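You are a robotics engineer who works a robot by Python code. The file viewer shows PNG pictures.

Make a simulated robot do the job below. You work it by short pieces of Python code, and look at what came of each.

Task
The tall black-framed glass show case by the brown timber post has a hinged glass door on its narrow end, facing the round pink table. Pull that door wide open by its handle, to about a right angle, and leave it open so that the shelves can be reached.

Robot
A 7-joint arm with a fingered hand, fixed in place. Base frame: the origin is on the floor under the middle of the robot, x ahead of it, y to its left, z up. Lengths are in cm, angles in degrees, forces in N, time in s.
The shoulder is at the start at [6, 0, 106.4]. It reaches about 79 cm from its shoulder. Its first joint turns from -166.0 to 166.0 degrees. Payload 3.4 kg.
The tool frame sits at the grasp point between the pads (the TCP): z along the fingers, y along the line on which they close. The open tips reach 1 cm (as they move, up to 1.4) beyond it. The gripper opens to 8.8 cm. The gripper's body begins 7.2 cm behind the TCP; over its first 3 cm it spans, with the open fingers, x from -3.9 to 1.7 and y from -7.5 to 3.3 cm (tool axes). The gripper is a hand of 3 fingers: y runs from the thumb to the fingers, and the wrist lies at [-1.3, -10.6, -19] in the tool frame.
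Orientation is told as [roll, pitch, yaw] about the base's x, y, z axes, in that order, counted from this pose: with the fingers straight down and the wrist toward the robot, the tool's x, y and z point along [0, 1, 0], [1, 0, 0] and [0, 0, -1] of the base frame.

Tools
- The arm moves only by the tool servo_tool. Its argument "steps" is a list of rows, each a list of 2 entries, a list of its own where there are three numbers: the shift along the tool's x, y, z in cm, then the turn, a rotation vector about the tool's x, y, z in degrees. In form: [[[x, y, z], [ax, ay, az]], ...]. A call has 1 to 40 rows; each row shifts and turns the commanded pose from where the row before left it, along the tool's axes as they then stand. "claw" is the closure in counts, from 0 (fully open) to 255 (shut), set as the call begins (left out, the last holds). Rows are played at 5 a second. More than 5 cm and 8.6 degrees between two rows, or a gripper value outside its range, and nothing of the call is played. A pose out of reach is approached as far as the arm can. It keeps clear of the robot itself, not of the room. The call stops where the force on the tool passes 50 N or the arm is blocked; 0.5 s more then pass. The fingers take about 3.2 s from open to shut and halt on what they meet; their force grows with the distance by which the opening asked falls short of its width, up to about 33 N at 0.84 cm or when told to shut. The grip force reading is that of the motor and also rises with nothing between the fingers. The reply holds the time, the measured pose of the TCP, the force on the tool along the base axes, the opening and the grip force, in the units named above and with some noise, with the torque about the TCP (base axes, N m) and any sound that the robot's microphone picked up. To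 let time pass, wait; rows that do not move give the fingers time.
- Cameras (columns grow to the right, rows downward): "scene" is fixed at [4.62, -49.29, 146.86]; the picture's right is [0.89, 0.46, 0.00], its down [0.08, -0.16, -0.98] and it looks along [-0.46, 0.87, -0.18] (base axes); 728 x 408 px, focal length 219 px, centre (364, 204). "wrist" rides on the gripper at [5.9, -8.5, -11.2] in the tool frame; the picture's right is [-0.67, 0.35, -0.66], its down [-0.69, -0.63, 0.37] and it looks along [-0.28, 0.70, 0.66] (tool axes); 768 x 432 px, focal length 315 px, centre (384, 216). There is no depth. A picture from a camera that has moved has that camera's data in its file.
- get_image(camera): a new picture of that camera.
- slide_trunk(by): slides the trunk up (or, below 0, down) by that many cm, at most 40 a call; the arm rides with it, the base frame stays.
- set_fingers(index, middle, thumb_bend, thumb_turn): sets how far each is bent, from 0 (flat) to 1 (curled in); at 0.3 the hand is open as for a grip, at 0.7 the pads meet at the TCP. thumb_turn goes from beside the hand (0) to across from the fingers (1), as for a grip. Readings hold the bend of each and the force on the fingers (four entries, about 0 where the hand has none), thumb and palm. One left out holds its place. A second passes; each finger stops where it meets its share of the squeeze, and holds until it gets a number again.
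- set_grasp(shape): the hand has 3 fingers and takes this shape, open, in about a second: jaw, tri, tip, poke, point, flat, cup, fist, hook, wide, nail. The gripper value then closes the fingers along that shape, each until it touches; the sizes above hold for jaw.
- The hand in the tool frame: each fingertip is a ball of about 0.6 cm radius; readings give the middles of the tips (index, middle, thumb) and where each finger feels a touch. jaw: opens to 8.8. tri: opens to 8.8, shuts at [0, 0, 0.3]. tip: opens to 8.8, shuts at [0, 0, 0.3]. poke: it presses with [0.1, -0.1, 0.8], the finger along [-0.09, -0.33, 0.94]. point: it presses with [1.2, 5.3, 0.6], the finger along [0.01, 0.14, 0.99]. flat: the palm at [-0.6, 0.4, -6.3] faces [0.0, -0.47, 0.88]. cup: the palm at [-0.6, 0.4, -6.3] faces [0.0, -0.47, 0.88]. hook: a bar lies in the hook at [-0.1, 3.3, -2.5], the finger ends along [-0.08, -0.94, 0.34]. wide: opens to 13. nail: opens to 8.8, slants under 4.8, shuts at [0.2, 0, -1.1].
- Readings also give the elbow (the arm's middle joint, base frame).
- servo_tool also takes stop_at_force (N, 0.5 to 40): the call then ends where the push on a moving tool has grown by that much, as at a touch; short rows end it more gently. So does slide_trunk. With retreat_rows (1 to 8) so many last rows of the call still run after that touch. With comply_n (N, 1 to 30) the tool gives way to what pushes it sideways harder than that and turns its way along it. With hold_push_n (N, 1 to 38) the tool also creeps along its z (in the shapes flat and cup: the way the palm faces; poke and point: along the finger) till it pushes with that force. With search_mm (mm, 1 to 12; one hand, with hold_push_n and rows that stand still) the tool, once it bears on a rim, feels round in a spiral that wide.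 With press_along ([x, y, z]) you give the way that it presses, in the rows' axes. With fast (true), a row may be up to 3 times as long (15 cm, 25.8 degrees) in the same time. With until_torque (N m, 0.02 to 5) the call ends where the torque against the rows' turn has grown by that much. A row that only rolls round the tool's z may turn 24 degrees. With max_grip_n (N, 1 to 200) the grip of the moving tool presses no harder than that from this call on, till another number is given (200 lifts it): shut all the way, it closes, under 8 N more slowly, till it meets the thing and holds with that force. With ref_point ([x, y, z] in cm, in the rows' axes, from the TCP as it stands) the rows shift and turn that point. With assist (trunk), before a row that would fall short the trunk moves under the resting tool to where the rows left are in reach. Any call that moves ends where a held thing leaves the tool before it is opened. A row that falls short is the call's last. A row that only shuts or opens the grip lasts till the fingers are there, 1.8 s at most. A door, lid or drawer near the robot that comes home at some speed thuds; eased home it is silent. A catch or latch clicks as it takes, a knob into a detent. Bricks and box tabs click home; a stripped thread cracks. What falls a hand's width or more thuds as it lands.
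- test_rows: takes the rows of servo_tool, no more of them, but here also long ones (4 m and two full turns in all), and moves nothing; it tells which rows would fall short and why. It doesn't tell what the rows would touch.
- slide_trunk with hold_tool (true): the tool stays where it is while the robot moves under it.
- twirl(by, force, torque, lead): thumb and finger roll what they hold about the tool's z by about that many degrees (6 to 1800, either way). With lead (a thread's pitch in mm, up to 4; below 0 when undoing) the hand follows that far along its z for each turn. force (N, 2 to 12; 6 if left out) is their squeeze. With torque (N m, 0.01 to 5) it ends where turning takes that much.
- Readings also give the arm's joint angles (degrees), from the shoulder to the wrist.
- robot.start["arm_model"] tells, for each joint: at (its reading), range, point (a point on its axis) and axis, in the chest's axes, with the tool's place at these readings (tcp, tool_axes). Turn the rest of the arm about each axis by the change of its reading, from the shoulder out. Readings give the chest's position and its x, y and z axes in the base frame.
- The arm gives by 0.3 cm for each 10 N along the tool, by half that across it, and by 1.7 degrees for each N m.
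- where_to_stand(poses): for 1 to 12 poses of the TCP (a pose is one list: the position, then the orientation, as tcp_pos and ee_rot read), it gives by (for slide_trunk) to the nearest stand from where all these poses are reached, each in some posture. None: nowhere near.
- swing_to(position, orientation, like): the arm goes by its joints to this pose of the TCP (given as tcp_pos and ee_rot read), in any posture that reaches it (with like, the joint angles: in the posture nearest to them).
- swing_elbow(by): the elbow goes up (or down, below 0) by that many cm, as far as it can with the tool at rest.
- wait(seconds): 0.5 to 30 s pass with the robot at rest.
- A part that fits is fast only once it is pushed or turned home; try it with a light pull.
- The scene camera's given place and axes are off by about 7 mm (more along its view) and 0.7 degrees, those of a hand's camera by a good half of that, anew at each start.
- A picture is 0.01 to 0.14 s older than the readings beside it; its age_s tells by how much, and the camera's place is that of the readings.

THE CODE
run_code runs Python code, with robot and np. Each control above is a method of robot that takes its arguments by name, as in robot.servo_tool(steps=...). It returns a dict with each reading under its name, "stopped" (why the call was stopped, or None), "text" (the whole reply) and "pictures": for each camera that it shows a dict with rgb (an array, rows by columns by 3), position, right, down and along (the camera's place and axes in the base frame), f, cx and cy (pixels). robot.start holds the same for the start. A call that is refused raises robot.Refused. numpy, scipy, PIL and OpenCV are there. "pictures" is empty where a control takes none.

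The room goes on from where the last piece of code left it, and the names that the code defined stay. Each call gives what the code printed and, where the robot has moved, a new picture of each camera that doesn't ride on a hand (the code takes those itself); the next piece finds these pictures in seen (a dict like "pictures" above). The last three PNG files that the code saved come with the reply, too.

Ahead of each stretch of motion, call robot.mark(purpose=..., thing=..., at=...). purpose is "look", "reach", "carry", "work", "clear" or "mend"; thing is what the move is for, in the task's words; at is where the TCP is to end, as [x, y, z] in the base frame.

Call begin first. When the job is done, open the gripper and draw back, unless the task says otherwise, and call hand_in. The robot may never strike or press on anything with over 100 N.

Request:
begin()

```text
The code runs in /workdir/runs/start0.
t: 0.0
tcp_pos: [23.89, 33.4, 113.15]
ee_rot: [-0.1, -0.1, 0.0]
ft_force: [0.3, 0.1, -0.4]
moment: [0.03, -0.01, -0.01]
grip_width: 8.77
finger_force: 0.1
shape: jaw
bend: [0.3, 0.3, 0.3, 0.97]
finger forces: [0.0, 0.1, 0.0, 0.0, 0.1, 0.0]
fingertips: [[0.5, 4.96, 0.23], [-0.9, 5.01, 0.29], [0.0, -5.01, 0.17]]
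joint angles: [-64.7, -4.1, 11.7, 100.9, -36.2, 76.2, 83.2]
elbow: [5.95, 1.31, 132.2]
trunk travel left (down, up): [-53.7, 5.3]
chest position: [-0.1, 0.06, 106.29]
chest axes: [[1.0, 0.0004, 0.0008], [-0.0004, 1.0, -0.001], [-0.0008, 0.001, 1.0]]
at 0 s; pictures: scene
```

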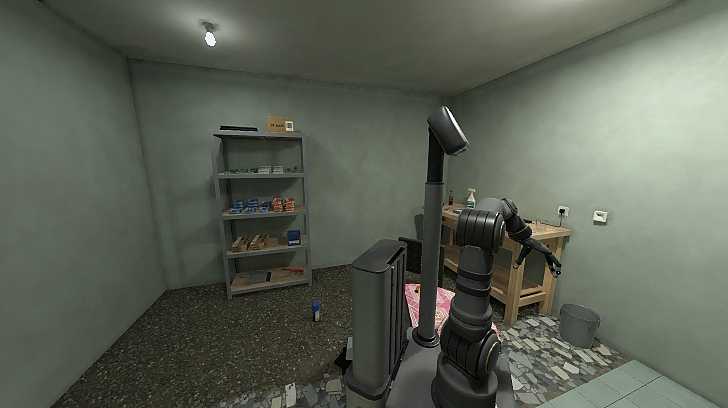

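```python
from PIL import Image
import json
print({k:v for k,v in robot.start.items() if k not in ('pictures','text')})
w=robot.get_image(camera='wrist')
print(w['text'])
p=w['pictures']['wrist']
print({k:v for k,v in p.items() if k!='rgb'})
Image.fromarray(p['rgb']).resize((1536,864),Image.LANCZOS).save('w0.png')
s=robot.start['pictures']['scene']
Image.fromarray(s['rgb']).resize((1456,816),Image.LANCZOS).save('s0.png')
```

```text
{'stopped': None, 't': 0.0, 'tcp_pos': [23.89, 33.4, 113.15], 'ee_rot': [-0.1, -0.1, 0.0], 'ft_force': [0.3, 0.1, -0.4], 'moment': [0.03, -0.01, -0.01], 'grip_width': 8.77, 'finger_force': 0.1, 'shape': 'jaw', 'bend': [0.3, 0.3, 0.3, 0.97], 'finger forces': [0.0, 0.1, 0.0, 0.0, 0.1, 0.0], 'fingertips': [[0.5, 4.96, 0.23], [-0.9, 5.01, 0.29], [0.0, -5.01, 0.17]], 'joint angles': [-64.7, -4.1, 11.7, 100.9, -36.2, 76.2, 83.2], 'elbow': [5.95, 1.31, 132.2], 'trunk travel left (down, up)': [-53.7, 5.3], 'chest position': [-0.1, 0.06, 106.29], 'chest axes': [[1.0, 0.0004, 0.0008], [-0.0004, 1.0, -0.001], [-0.0008, 0.001, 1.0]], 'arm_model': {'at': [-64.69, -4.08, 11.75, 100.9, -36.17, 76.25, 83.17], 'range': [[-164.0, 164.0], [-84.0, 118.0], [-147.0, 147.0], [2.0, 147.0], [-164.0, 164.0], [-115.0, 115.0], [-172.0, 172.0]], 'point': [[6.07, -0.09, -15.32], [6.08, -0.1, 0.03], [5.85, -0.61, 7.82], [6.11, 1.52, 26.24], [8.5, 11.52, 28.45], [13.46, 31.89, 25.93], [17.67, 31.9, 20.33]], 'axis': [[-0.0008, 0.001, -1.0], [-0.904, 0.4275, 0.0011], [-0.0296, -0.0652, 0.9974], [-0.9719, 0.235, -0.0135], [0.2349, 0.9646, -0.1196], [-0.7935, 0.1192, -0.5968], [0.6012, 0.001, -0.7991]], 'slides': [False, False, False, False, False, False, False], 'tcp': [24.04, 33.18, 6.94], 'tool_axes': [[-0.0003, 1.0, 0.001], [1.0, 0.0003, -0.0008], [-0.0008, 0.001, -1.0]]}}
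taken
{'position': array([ 15.2 ,  39.27, 124.49]), 'right': array([ 0.3466, -0.6701,  0.6564]), 'down': array([-0.6299, -0.6848, -0.3665]), 'along': array([ 0.6951, -0.2863, -0.6594]), 'f': 314.9, 'cx': 384.0, 'cy': 216.0, 'age_s': 0.018}
at 0 s; pictures: w0.png, s0.png
```

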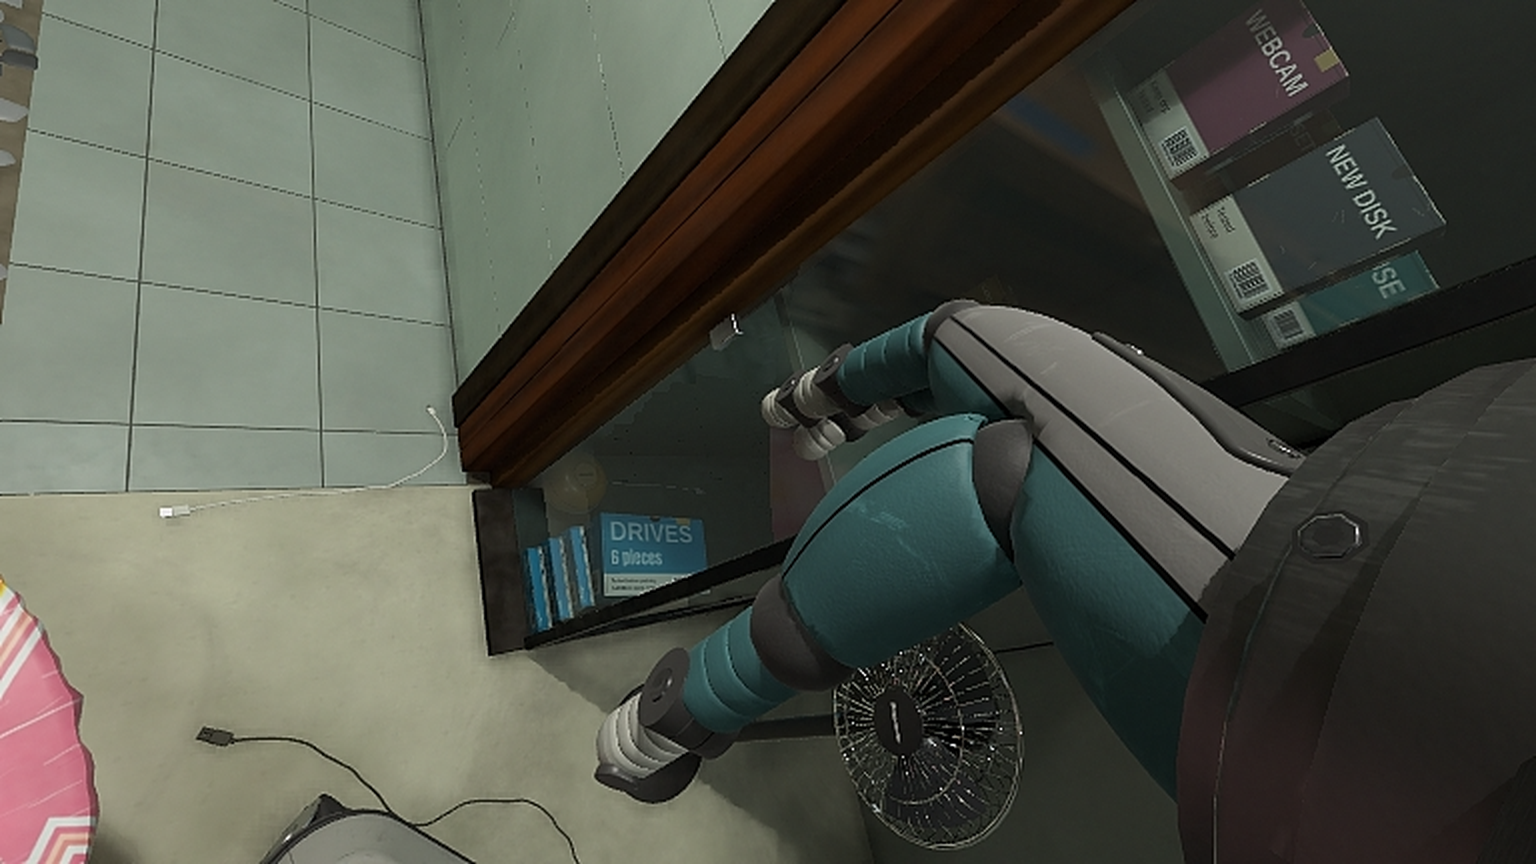

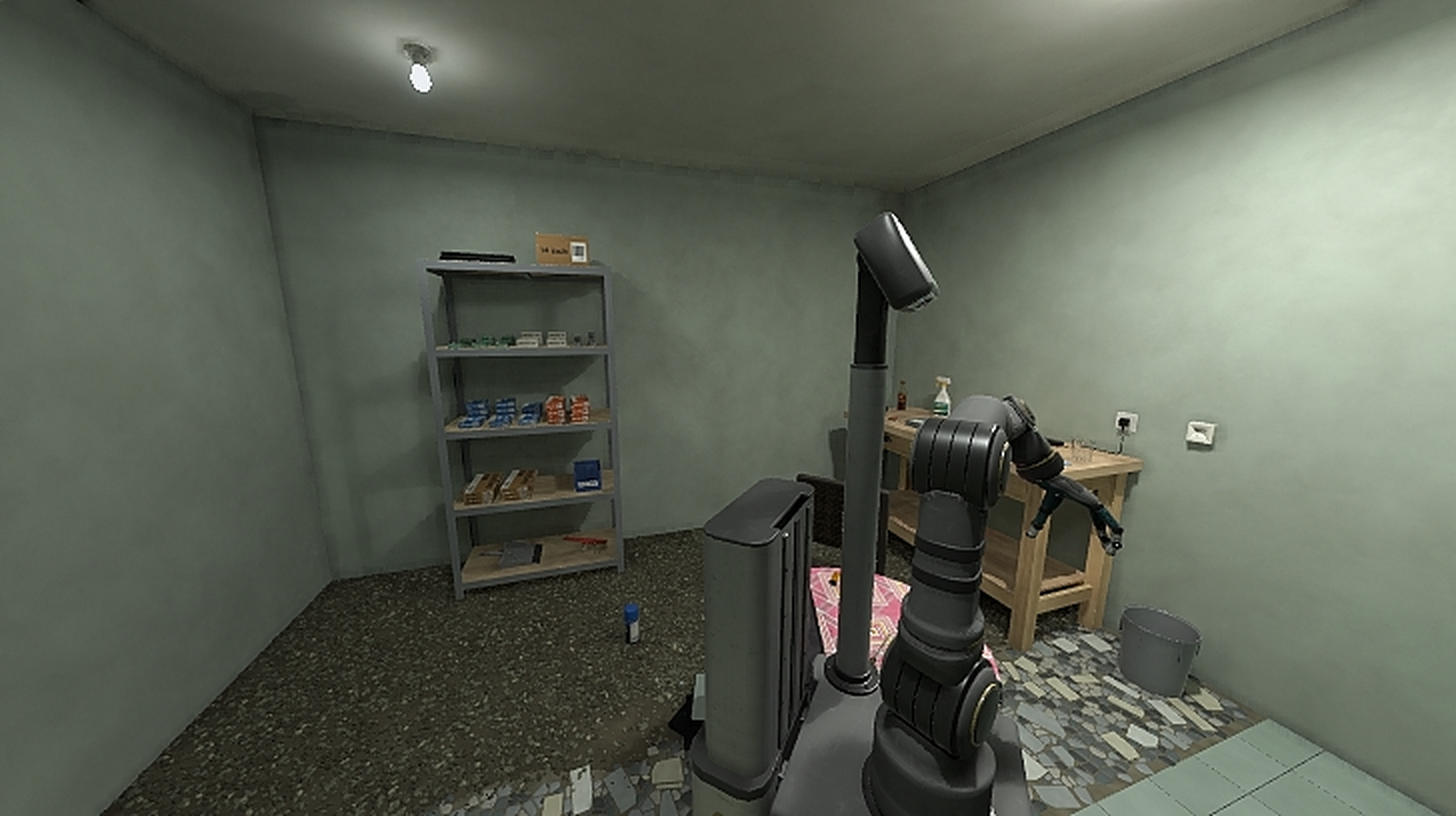

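```python
import cv2
from scipy.spatial.transform import Rotation as Rot
def ray(p,u,v):
    d=np.array(p['along'])+np.array(p['right'])*(u-p['cx'])/p['f']+np.array(p['down'])*(v-p['cy'])/p['f']
    return d/np.linalg.norm(d)
def onz(p,u,v,z=0):
    d=ray(p,u,v);o=np.array(p['position']);return o+d*(z-o[2])/d[2]
def proj(p,X):
    d=np.array(X)-np.array(p['position']);z=d@p['along']
    return np.array([p['cx']+p['f']*(d@p['right'])/z,p['cy']+p['f']*(d@p['down'])/z])
def rect(p,yaw,pitch,f=500,W=1200,H=1200,gain=1.0):
    a=np.array([np.cos(np.radians(pitch))*np.cos(np.radians(yaw)),np.cos(np.radians(pitch))*np.sin(np.radians(yaw)),np.sin(np.radians(pitch))])
    r=np.cross(a,[0,0,1]);r/=np.linalg.norm(r);d=np.cross(a,r)
    U,V=np.meshgrid(np.arange(W),np.arange(H))
    D=a+r*((U-W/2)/f)[...,None]+d*((V-H/2)/f)[...,None]
    z=D@p['along'];z=np.where(z>0.01,z,np.nan)
    mx=(p['cx']+p['f']*(D@p['right'])/z);my=(p['cy']+p['f']*(D@p['down'])/z)
    im=cv2.remap(p['rgb'],np.nan_to_num(mx,nan=-10).astype('f4'),np.nan_to_num(my,nan=-10).astype('f4'),cv2.INTER_CUBIC)
    im=(255*(im/255.)**(1/gain)).astype('u1')
    return im,dict(position=p['position'],along=a,right=r,down=d,f=f,cx=W/2,cy=H/2,rgb=im)
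def crop(p,u0,v0,u1,v1,k=6,gain=1.5):
    im=p['rgb'][v0:v1,u0:u1]
    im=cv2.resize(im,None,fx=k,fy=k,interpolation=cv2.INTER_CUBIC)
    return (255*(im/255.)**(1/gain)).astype('u1')
p0=p
for n,(u,v) in dict(cornerL=(472/2,490/2),cornerR=(489/2,656/2),post1=(462/2,470/2),post2=(453/2,400/2),wall=(420/2,0),table=(98/2,800/2),cable=(430/2,410/2)).items():
    print(n,onz(p0,u,v))
print('metal',ray(p0,727/2,330/2))
im,r0=rect(p0,-15,-35,gain=1.6,f=520)
Image.fromarray(im).save('r0.png')
Image.fromarray(crop(p0,320,110,520,230,7,1.8)).save('c0.png')
```

```text
cornerL [74.13471144 34.99157136  0.        ]
cornerR [51.78205834 12.42473195  0.        ]
post1 [7.60106559e+01 3.90163988e+01 1.42108547e-14]
post2 [86.33568533 50.01594349  0.        ]
wall [166.33376984 128.70694312   0.        ]
table [11.89880905 41.36365759  0.        ]
cable [ 8.13900778e+01  5.13902329e+01 -1.42108547e-14]
metal [ 0.76302114 -0.12980713 -0.63320522]
at 0 s; pictures: r0.png, c0.png
```

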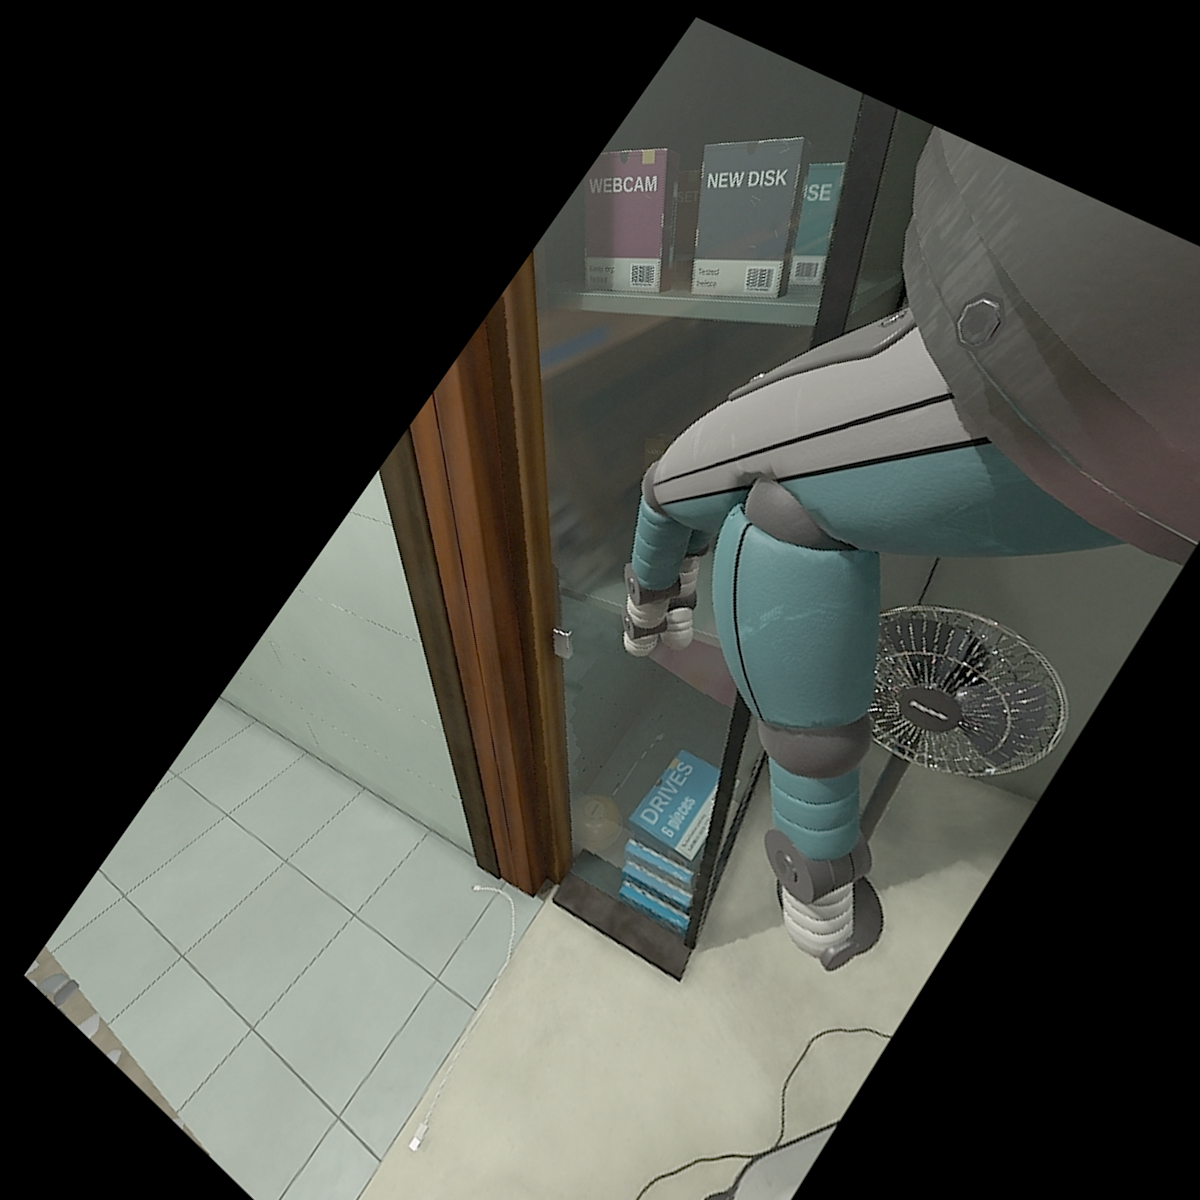

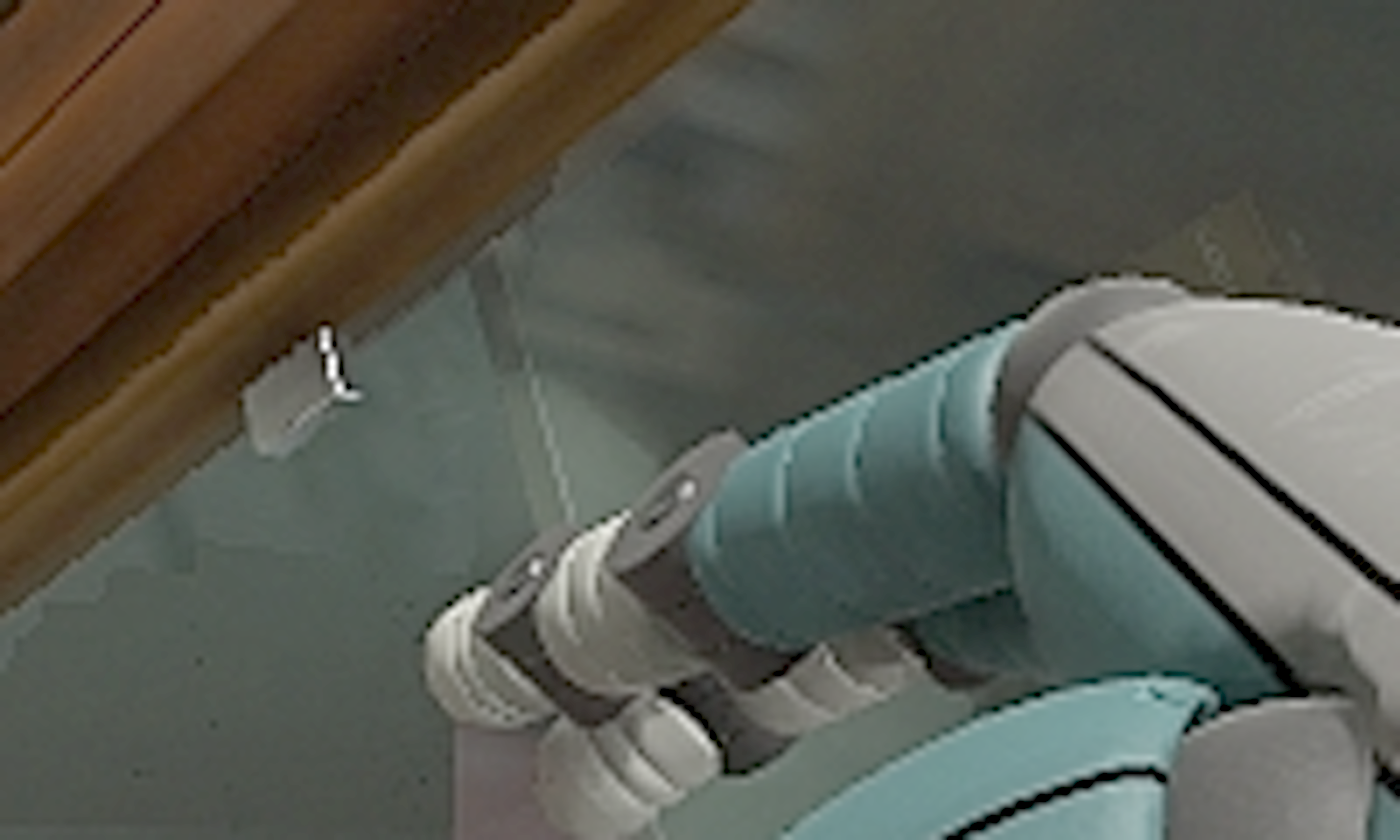

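```python
A=np.array([74.1,35.0,0]);B=np.array([51.8,12.4,0])
e=(B-A)/np.linalg.norm(B-A); n=np.array([e[1],-e[0],0]); print(e,n)
def ortho(p,O,ex,ez,x0,x1,z0,z1,k=8,gain=1.6):
    xs=np.arange(x0,x1,1/k);zs=np.arange(z1,z0,-1/k)
    X,Z=np.meshgrid(xs,zs)
    D=O+X[...,None]*ex+Z[...,None]*ez-np.array(p['position'])
    z=D@p['along'];z=np.where(z>0.01,z,np.nan)
    mx=(p['cx']+p['f']*(D@p['right'])/z);my=(p['cy']+p['f']*(D@p['down'])/z)
    im=cv2.remap(p['rgb'],np.nan_to_num(mx,nan=-10).astype('f4'),np.nan_to_num(my,nan=-10).astype('f4'),cv2.INTER_CUBIC)
    im=(255*(im/255.)**(1/gain)).astype('u1').copy()
    st=10 if x1-x0>30 else 1
    for x in range(int(np.ceil(x0/st))*st,int(x1),st):
        cv2.line(im,(int((x-x0)*k),0),(int((x-x0)*k),10),(255,255,0));cv2.putText(im,str(x),(int((x-x0)*k),22),0,0.4,(255,255,0))
    for z in range(int(np.ceil(z0/st))*st,int(z1),st):
        cv2.line(im,(0,int((z1-z)*k)),(10,int((z1-z)*k)),(255,255,0));cv2.putText(im,str(z),(12,int((z1-z)*k)+4),0,0.4,(255,255,0))
    return im
Z=np.array([0,0,1.])
Image.fromarray(ortho(p0,A,e,Z,-25,55,-5,135,k=9,gain=1.9)).save('o0.png')
Image.fromarray(crop(p0,210,190,400,340,7,2.0)).save('c0.png')
Image.fromarray(crop(p0,340,145,390,185,22,1.6)).save('c1.png')
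```

```text
[-0.70236656 -0.71181544  0.        ] [-0.71181544  0.70236656  0.        ]
at 0 s; pictures: o0.png, c0.png, c1.png
```

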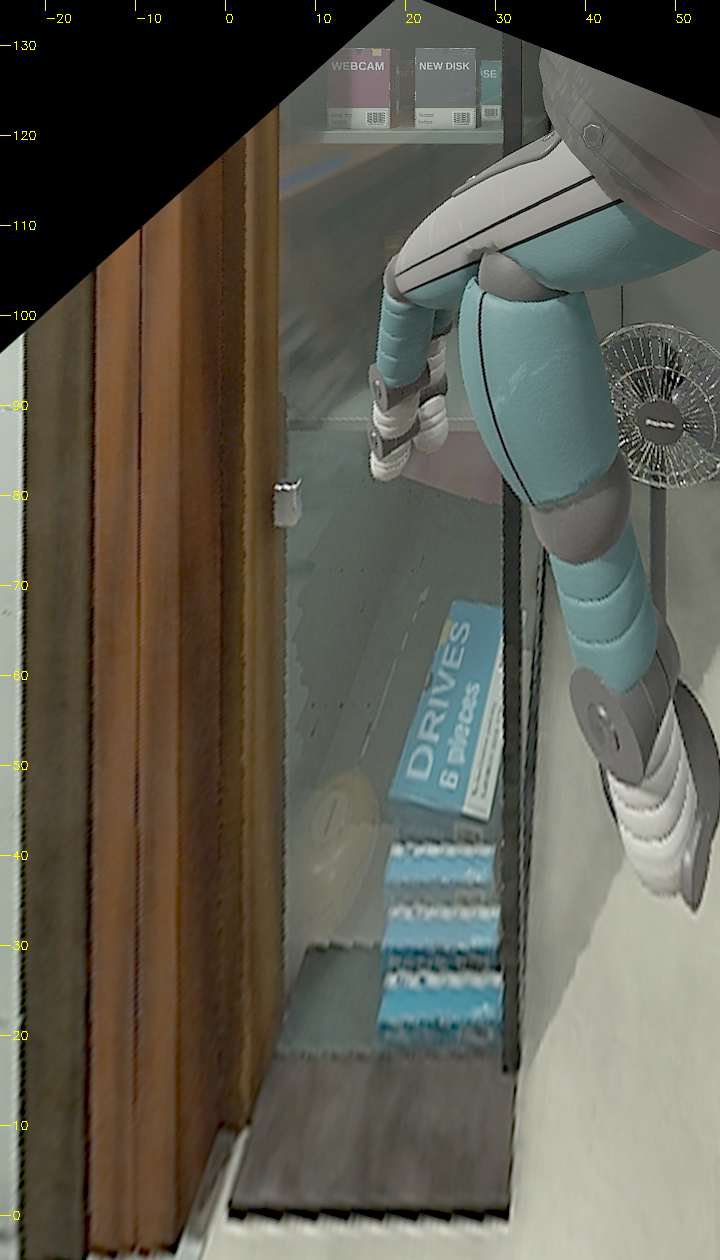

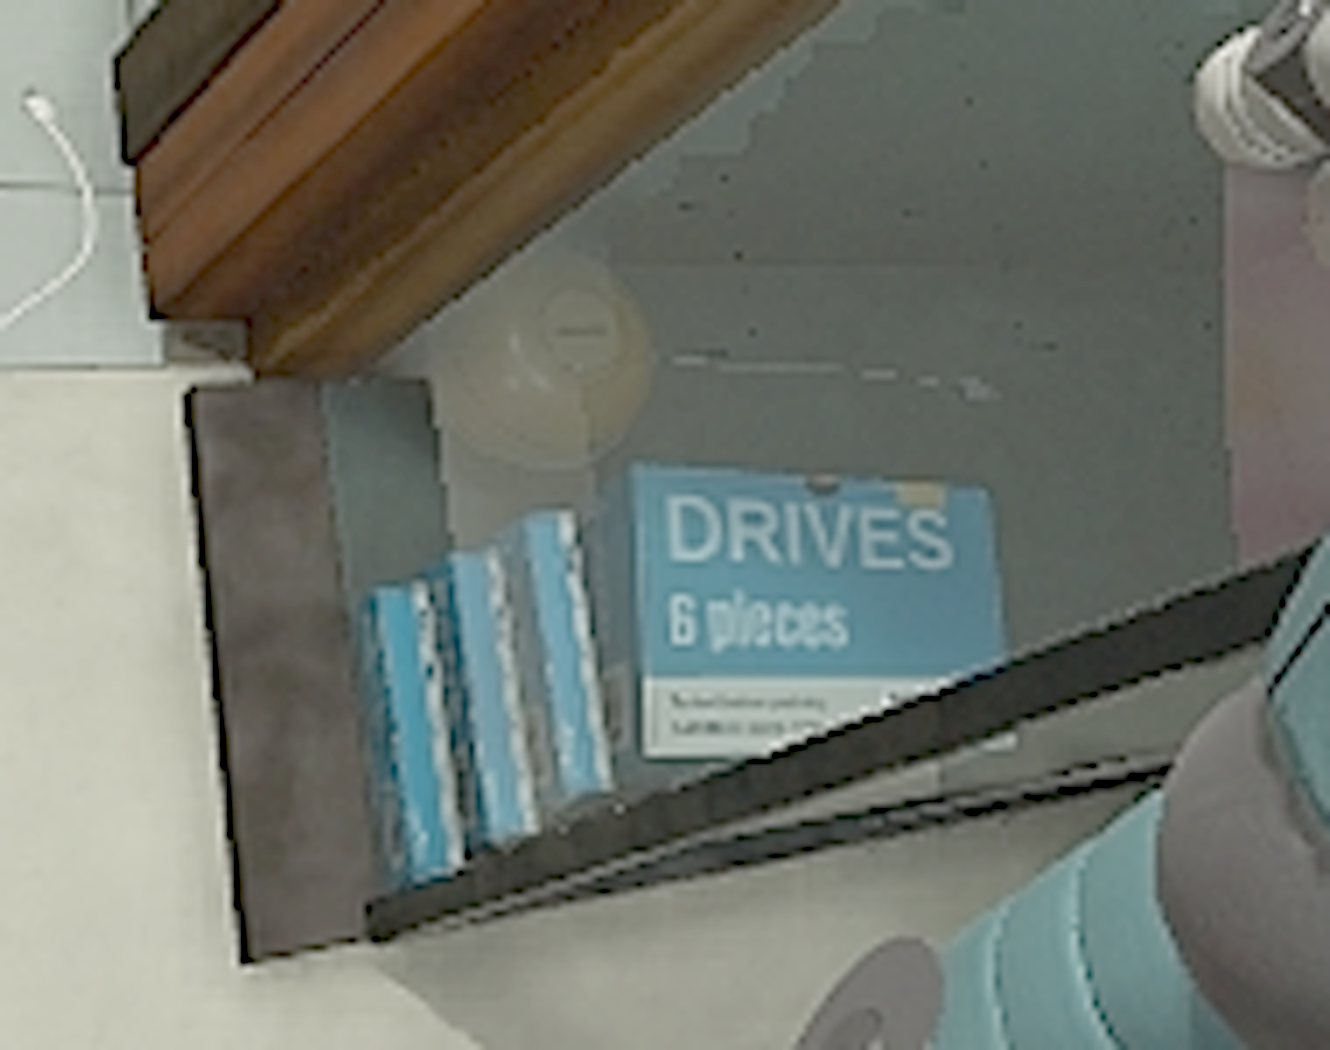

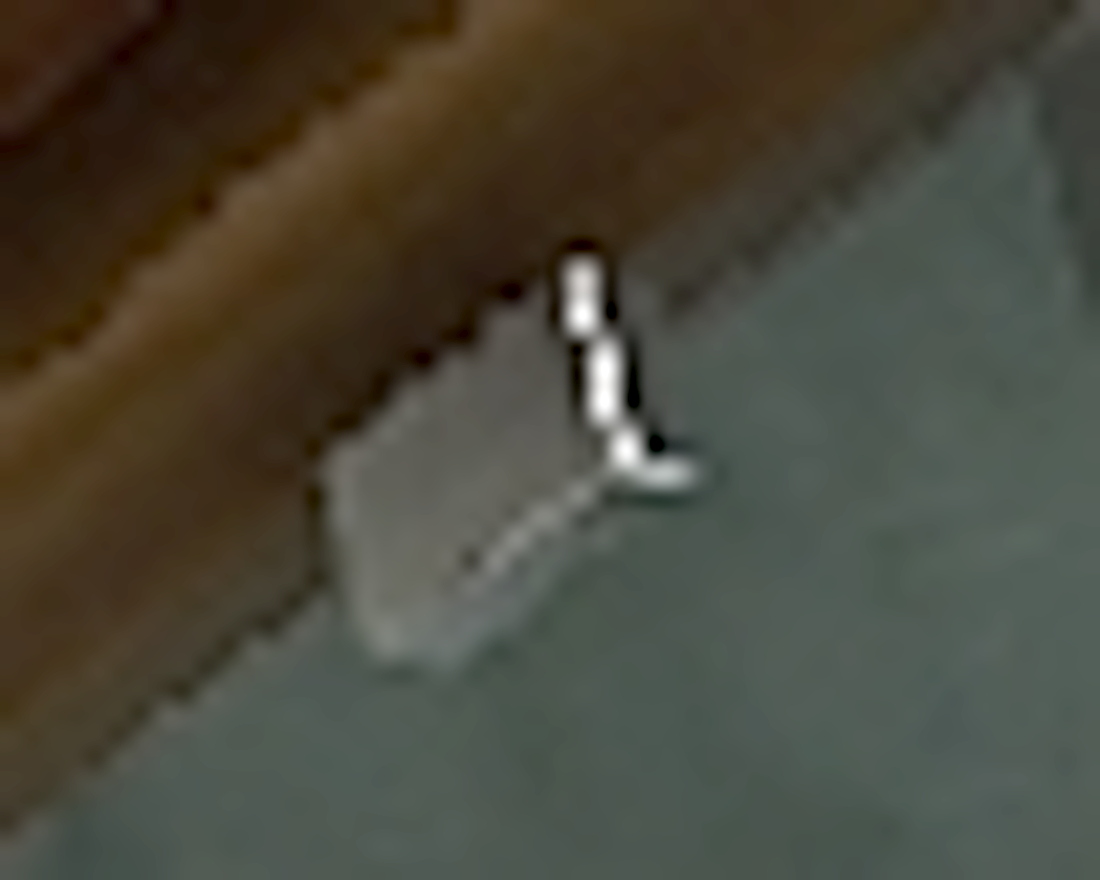

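```python
from scipy.optimize import least_squares
s0=robot.start['pictures']['scene']
Image.fromarray(crop(s0,390,260,530,408,7,1.2)).save('c0.png')
wp=[(0,288),(20,312),(40,348),(49,400),(45,430)]
sp=[(407,284),(418,283.5),(440,287),(454,292),(496,327),(500,338)]
def res(x):
    r=[np.linalg.norm(onz(p0,u,v,x[2])[:2]-x[:2])-x[3] for u,v in wp]+[np.linalg.norm(onz(s0,u,v,x[2])[:2]-x[:2])-x[3] for u,v in sp]
    return r
f=least_squares(res,[-10,60,65,30]);print('table',f.x,np.round(f.fun,1))
am=robot.start['arm_model']
q0=np.array(am['at']);PT=np.array(am['point']);AX=np.array(am['axis']);AX/=np.linalg.norm(AX,axis=1)[:,None];RG=np.array(am['range'])
def fk(q,cz=106.29):
    R=np.eye(3);t=np.zeros(3);pts=[]
    for i in range(7):
        pts.append(R@PT[i]+t)
        Ri=Rot.from_rotvec(AX[i]*np.radians(q[i]-q0[i])).as_matrix()
        t=R@(PT[i]-Ri@PT[i])+t;R=R@Ri
    c=np.array([-0.1,0.06,cz])
    return R@np.array(am['tcp'])+t+c,R@np.array(am['tool_axes']).T,np.array(pts)+c
def ik(P,R,cz,qi,w=0.002):
    def r(q):
        p,Rq,_=fk(q,cz)
        return np.r_[p-P,np.degrees(Rot.from_matrix(Rq@R.T).as_rotvec())*0.5,w*(q-qi)]
    f=least_squares(r,np.clip(qi,RG[:,0]+.1,RG[:,1]-.1),bounds=(RG[:,0],RG[:,1]))
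    return f.x,np.linalg.norm(f.fun[:6])
R0=np.array([[0,1,0],[1,0,0],[0,0,-1.]]).T
def Rof(rpy): return Rot.from_euler('xyz',rpy,degrees=True).as_matrix()@R0
def rpy(R): return Rot.from_matrix(R@R0.T).as_euler('xyz',degrees=True)
def Rside(yaw,pitch=0):
    z=np.array([np.cos(np.radians(yaw))*np.cos(np.radians(pitch)),np.sin(np.radians(yaw))*np.cos(np.radians(pitch)),-np.sin(np.radians(pitch))])
    y=np.array([-np.sin(np.radians(yaw)),np.cos(np.radians(yaw)),0]);return np.array([np.cross(y,z),y,z]).T
for cz in (106,95,85,76):
  for yaw in (-45,-35,-25,-10):
    q,er=ik(np.array([74.5,28,75]),Rside(yaw),cz,q0)
    print(cz,yaw,np.round(q),round(er,2),np.round(fk(q,cz)[2][3]))
```

```text
table [-14.51238134  61.09629481  64.24624688  34.99012062] [ 0.5  0.4  0.4 -0.  -0.5 -0.4  0.2  0.3 -0.  -0.5 -0.5]
106 -45 [-38. 110. -32.  14. -91.  41.  48.] 7.0 [25. 13. 94.]
106 -35 [-37. 112. -39.  14. -98.  36.  59.] 5.12 [26. 12. 94.]
106 -25 [ -35.  113.  -47.   14. -110.   32.   75.] 3.66 [26. 11. 94.]
106 -10 [ -31.  115.  -58.   14. -135.   32.  107.] 2.57 [27.  9. 93.]
95 -45 [-39. 101. -30.  14. -85.  41.  35.] 3.37 [27. 14. 87.]
95 -35 [-37. 102. -35.  14. -92.  34.  45.] 1.22 [27. 13. 87.]
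95 -25 [ -40.   97.  -37.   30. -121.   30.   77.] 0.01 [27. 15. 89.]
95 -10 [ -39.   91.  -37.   44. -164.   38.  115.] 0.0 [28. 15. 92.]
85 -45 [-38.  92. -26.  14. -80.  41.  22.] 1.4 [27. 15. 81.]
85 -35 [ -42.   82.  -30.   36. -102.   31.   48.] 0.0 [26. 16. 86.]
85 -25 [ -40.   73.  -22.   51. -140.   32.   77.] 0.0 [27. 15. 89.]
85 -10 [ -55.   92.  -76.   59. -164.   33.  155.] 0.02 [24. 19. 83.]
76 -45 [-38.  83. -21.  14. -76.  41.   9.] 0.83 [27. 15. 76.]
76 -35 [ -42.   69.  -26.   42. -100.   28.   39.] 0.0 [26. 16. 82.]
76 -25 [ -37.   60.  -16.   55. -139.   27.   67.] 0.0 [26. 14. 86.]
76 -10 [  -4.  118.  145.   62. -164.   27.  -74.] 1.36 [30.  3. 66.]
at 0 s; pictures: c0.png
```

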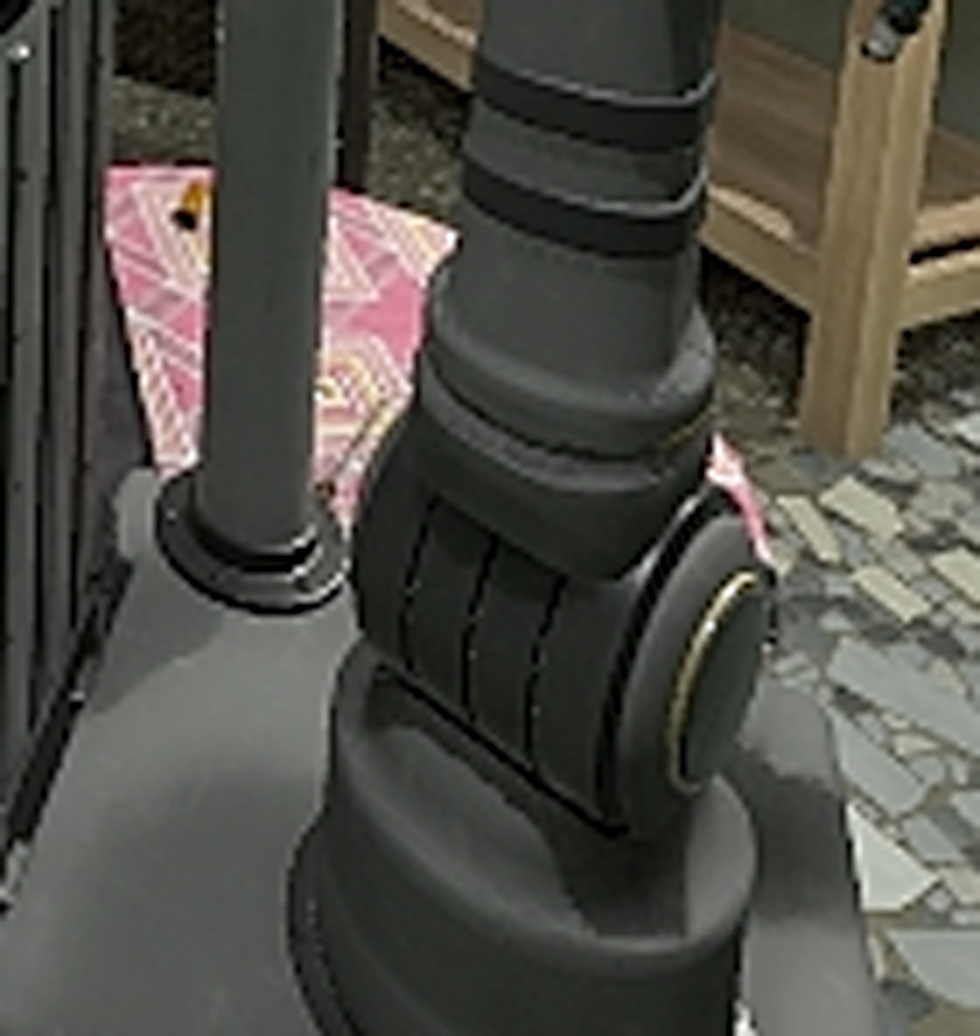

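```python
robot.mark(purpose='reach',thing='handle of the show case door',at=[23.9,33.4,90.2])
def show(r):
    print({k:r[k] for k in r if k not in ('pictures','text','chest axes')})
r=robot.slide_trunk(by=-23);show(r)
def wrist():
    return robot.get_image(camera='wrist')['pictures']['wrist']
p1=wrist()
Image.fromarray(crop(p1,0,0,768,432,2,1.4)).save('w1.png')
O=A-7*n
Image.fromarray(np.hstack([ortho(pp,O,e,Z,-20,45,-5,135,k=9,gain=1.9) for pp in (p0,p1)])).save('o1.png')
```

```text
{'stopped': None, 't': 3.3, 'tcp_pos': [23.83, 33.45, 90.37], 'ee_rot': [-0.1, -0.2, 0.0], 'ft_force': [0.1, -0.1, 0.1], 'moment': [0.02, 0.02, 0.0], 'grip_width': 8.76, 'finger_force': 0.0, 'shape': 'jaw', 'bend': [0.3, 0.3, 0.3, 0.97], 'finger forces': [0.0, 0.0, 0.0, 0.0, 0.0, 0.0], 'fingertips': [[0.5, 4.96, 0.23], [-0.9, 5.01, 0.29], [0.0, -5.01, 0.17]], 'joint angles': [-64.7, -4.1, 11.8, 100.9, -36.2, 76.3, 83.2], 'elbow': [6.03, 1.71, 109.56], 'trunk travel left (down, up)': [-30.7, 28.3], 'chest position': [-0.07, 0.05, 83.52]}
at 3 s; pictures: scene, w1.png, o1.png
```

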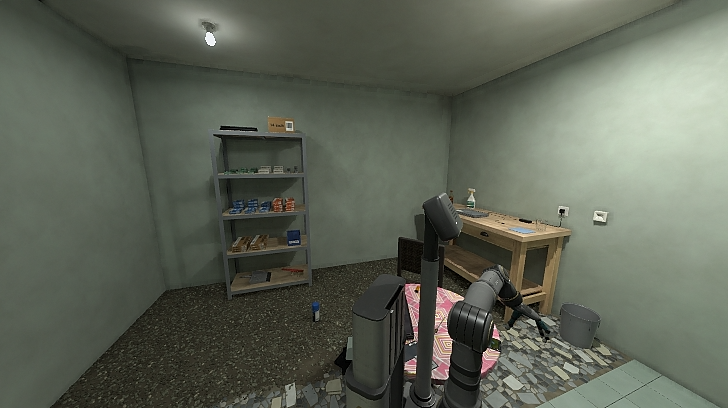

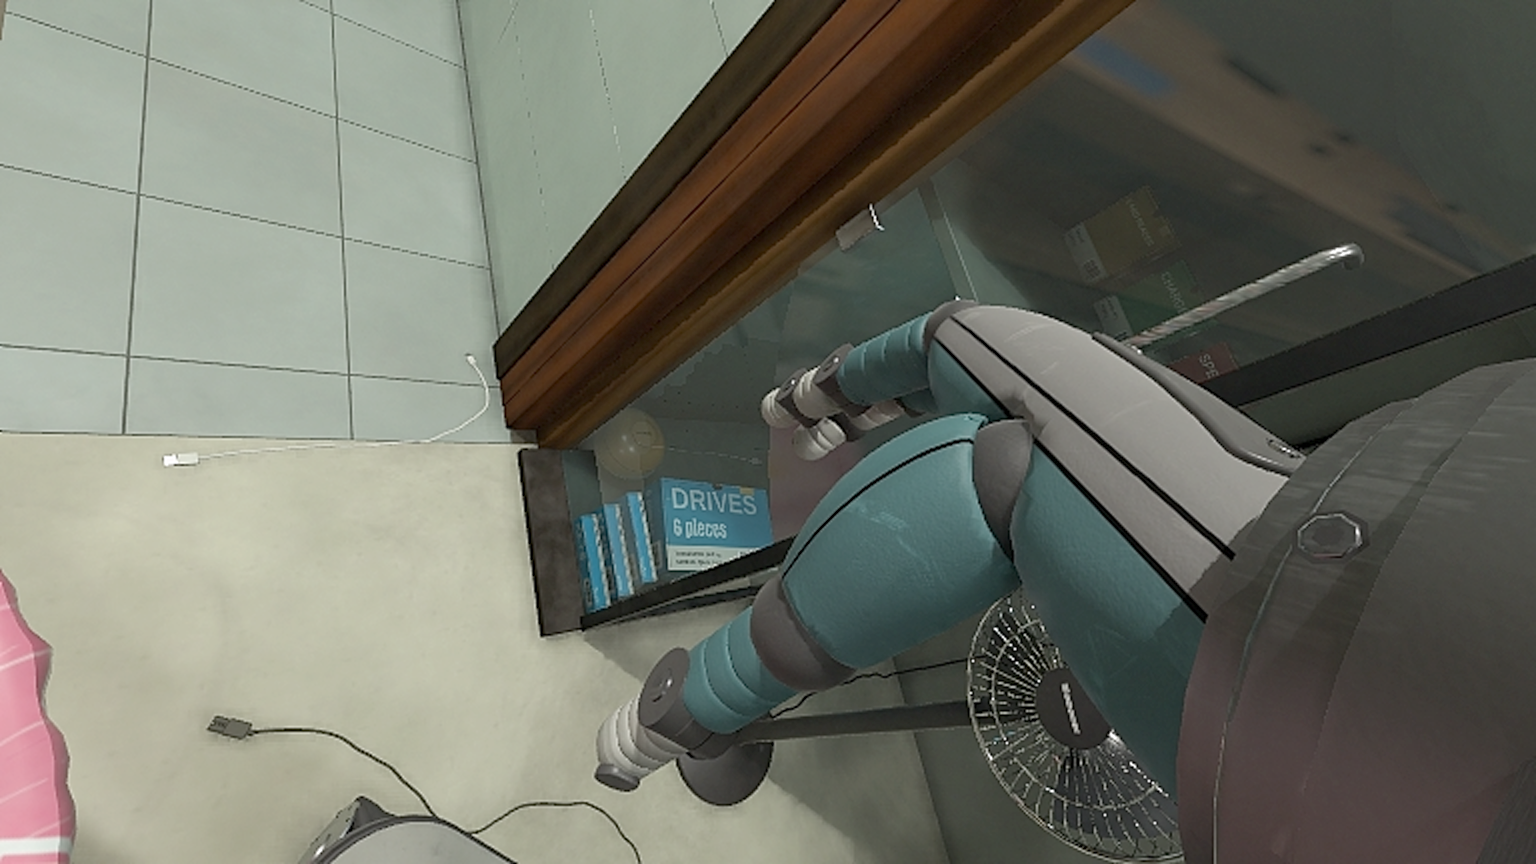

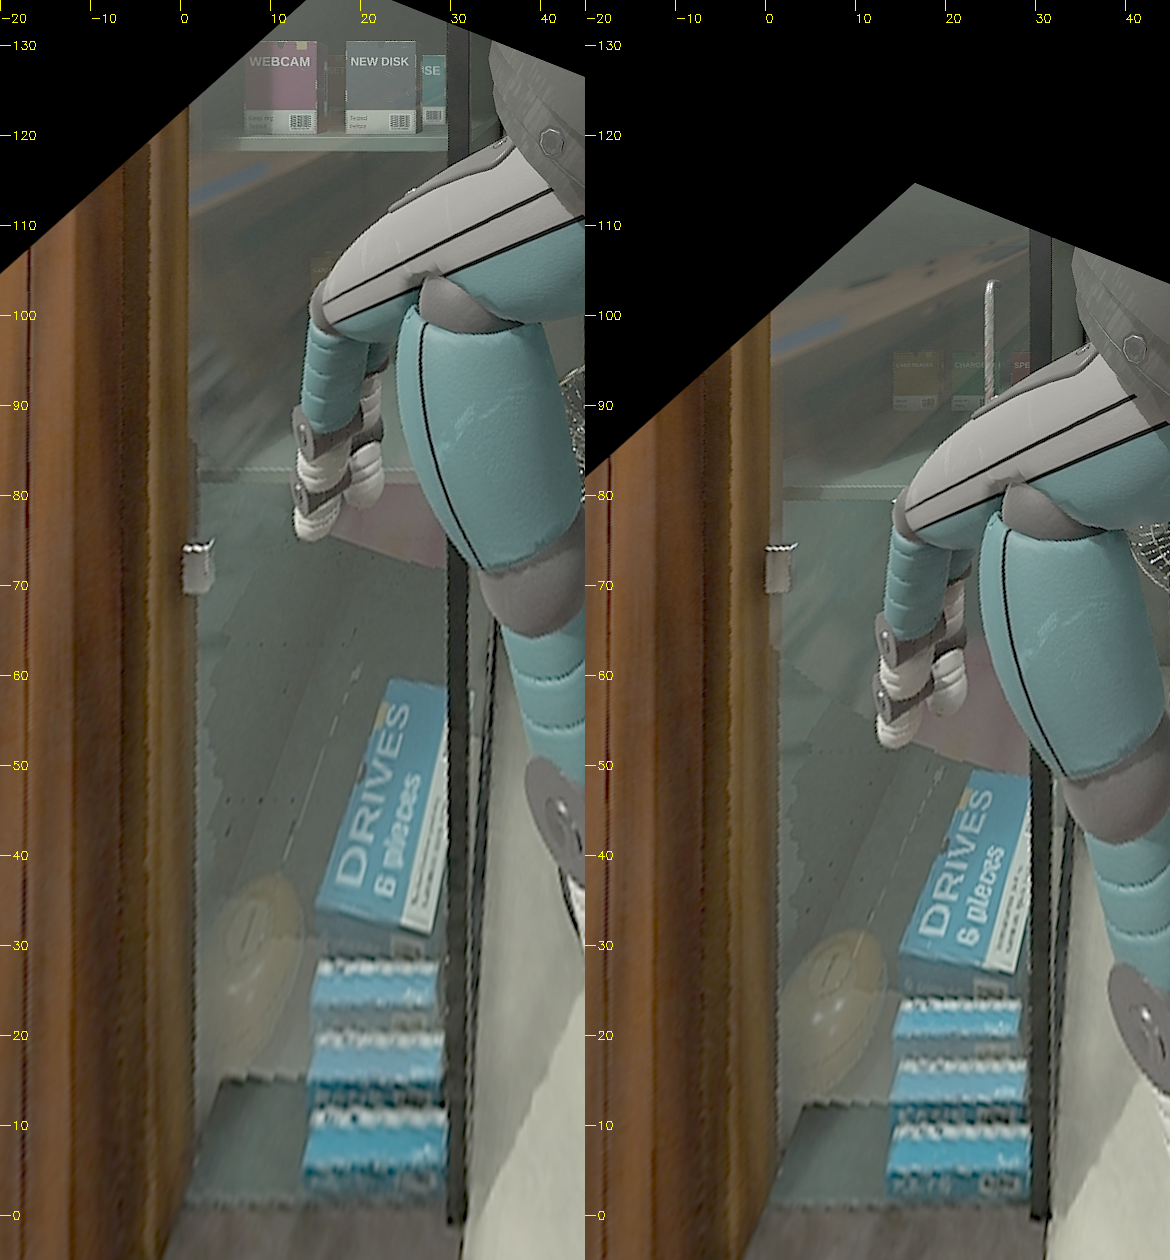

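```python
def tri(obs):
    M=np.zeros((3,3));b=np.zeros(3)
    for p,(u,v) in obs:
        d=ray(p,u,v);P=np.eye(3)-np.outer(d,d);M+=P;b+=P@p['position']
    X=np.linalg.solve(M,b)
    return X,[np.round(proj(p,X)-np.array(uv),1) for p,uv in obs]
print(tri([(p0,(366,156.5)),(p1,(435,102.5))]))
print(tri([(p0,(236,245.5)),(p1,(259,224.5))]))
print(tri([(p0,(244,327)),(p1,(270,318))]))
Image.fromarray(crop(p1,550,100,768,220,6,1.6)).save('c0.png')
Image.fromarray(crop(p1,405,90,460,135,18,1.6)).save('c1.png')
cur=r
def pose(r): return np.array(r['tcp_pos']),Rof(r['ee_rot'])
def rows_from(P,R,poses):
    out=[]
    for Pn,Rn in poses:
        out.append([list(map(float,R.T@(Pn-P))),list(map(float,np.degrees(Rot.from_matrix(R.T@Rn).as_rotvec())))]);P,R=Pn,Rn
    return out
def line(P,R,P2,R2,N,ease=True):
    rv=Rot.from_matrix(R.T@R2).as_rotvec();o=[]
    for i in range(1,N+1):
        t=i/N
        if ease: t=0.5*t+0.5*(3*t*t-2*t**3)
        o.append((P+(P2-P)*t,R@Rot.from_rotvec(rv*t).as_matrix()))
    return o
P,R=pose(cur)
path=line(P,R,np.array([43,22,93.]),Rside(-25),18)
q=np.array(cur['joint angles'])
for Pn,Rn in path:
    q,er=ik(Pn,Rn,83.5,q);print(np.round(Pn),np.round(q),round(er,2),np.round(fk(q,83.5)[2][3]),np.round(fk(q,83.5)[2][5]))
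print(robot.test_rows(steps=rows_from(P,R,path))['text'])
```

```text
(array([78.95885033, 29.81401009, 74.114314  ]), [array([-0.2, -0.2]), array([0.2, 0.3])])
(array([72.85366677, 35.12393679,  2.39511909]), [array([-0.4, -0.4]), array([0.4, 0.4])])
(array([52.34175443, 12.49557199, -1.34790878]), [array([-0.,  0.]), array([-0. , -0.1])])
[24. 33. 90.] [-65.  -3.  12. 101. -39.  77.  81.] 0.0 [  6.   2. 110.] [ 13.  32. 109.]
[25. 33. 91.] [-65.  -3.  12. 101. -41.  78.  79.] 0.0 [  6.   2. 110.] [ 13.  33. 109.]
[26. 32. 91.] [-65.  -2.  12. 101. -44.  78.  75.] 0.0 [  6.   2. 110.] [ 14.  33. 108.]
[27. 31. 91.] [-65.  -2.  12. 102. -47.  78.  72.] 0.0 [  6.   2. 110.] [ 14.  33. 108.]
[28. 31. 91.] [-64.  -2.  12. 103. -51.  78.  68.] 0.0 [  6.   2. 110.] [ 14.  33. 107.]
[30. 30. 91.] [-64.  -2.  12. 104. -55.  77.  65.] 0.0 [  6.   2. 110.] [ 14.  33. 106.]
[31. 29. 91.] [-64.  -2.  11. 107. -60.  76.  61.] 0.0 [  6.   2. 110.] [ 14.  32. 105.]
[32. 29. 92.] [-63.  -3.  11. 109. -64.  75.  58.] 0.0 [  6.   2. 110.] [ 15.  32. 104.]
[33. 28. 92.] [-63.  -4.  10. 112. -69.  73.  54.] 0.0 [  6.   2. 110.] [ 15.  31. 103.]
[35. 27. 92.] [-62.  -5.  10. 116. -75.  70.  52.] 0.0 [  6.   1. 110.] [ 16.  30. 102.]
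[36. 26. 92.] [-61.  -6.   9. 119. -81.  68.  50.] 0.0 [  6.   1. 110.] [ 16.  29. 101.]
[37. 25. 92.] [-60.  -7.   8. 123. -87.  65.  48.] 0.0 [  6.   0. 110.] [17. 28. 99.]
[39. 25. 92.] [-59.  -8.   7. 126. -93.  62.  47.] 0.0 [  6.   0. 110.] [18. 26. 98.]
[40. 24. 93.] [ -58.   -9.    6.  129. -100.   60.   46.] 0.0 [  5.  -0. 110.] [18. 25. 97.]
[41. 23. 93.] [ -56.  -10.    4.  132. -106.   57.   46.] 0.0 [  5.  -1. 110.] [19. 24. 96.]
[42. 23. 93.] [ -55.  -10.    3.  134. -113.   55.   46.] 0.0 [  5.  -1. 110.] [20. 22. 95.]
[42. 22. 93.] [ -54.  -11.    2.  136. -119.   54.   47.] 0.0 [  5.  -1. 110.] [21. 21. 95.]
[43. 22. 93.] [ -53.  -11.    1.  137. -124.   52.   48.] 0.0 [  5.  -1. 110.] [21. 20. 94.]
every row is in reach
fingertips at the last pose, as now bent (base frame): [[45.4, 26.2, 92.3], [45.5, 26.2, 93.7], [41.1, 17.3, 92.8]]
at 3 s; pictures: scene, c0.png, c1.png
```

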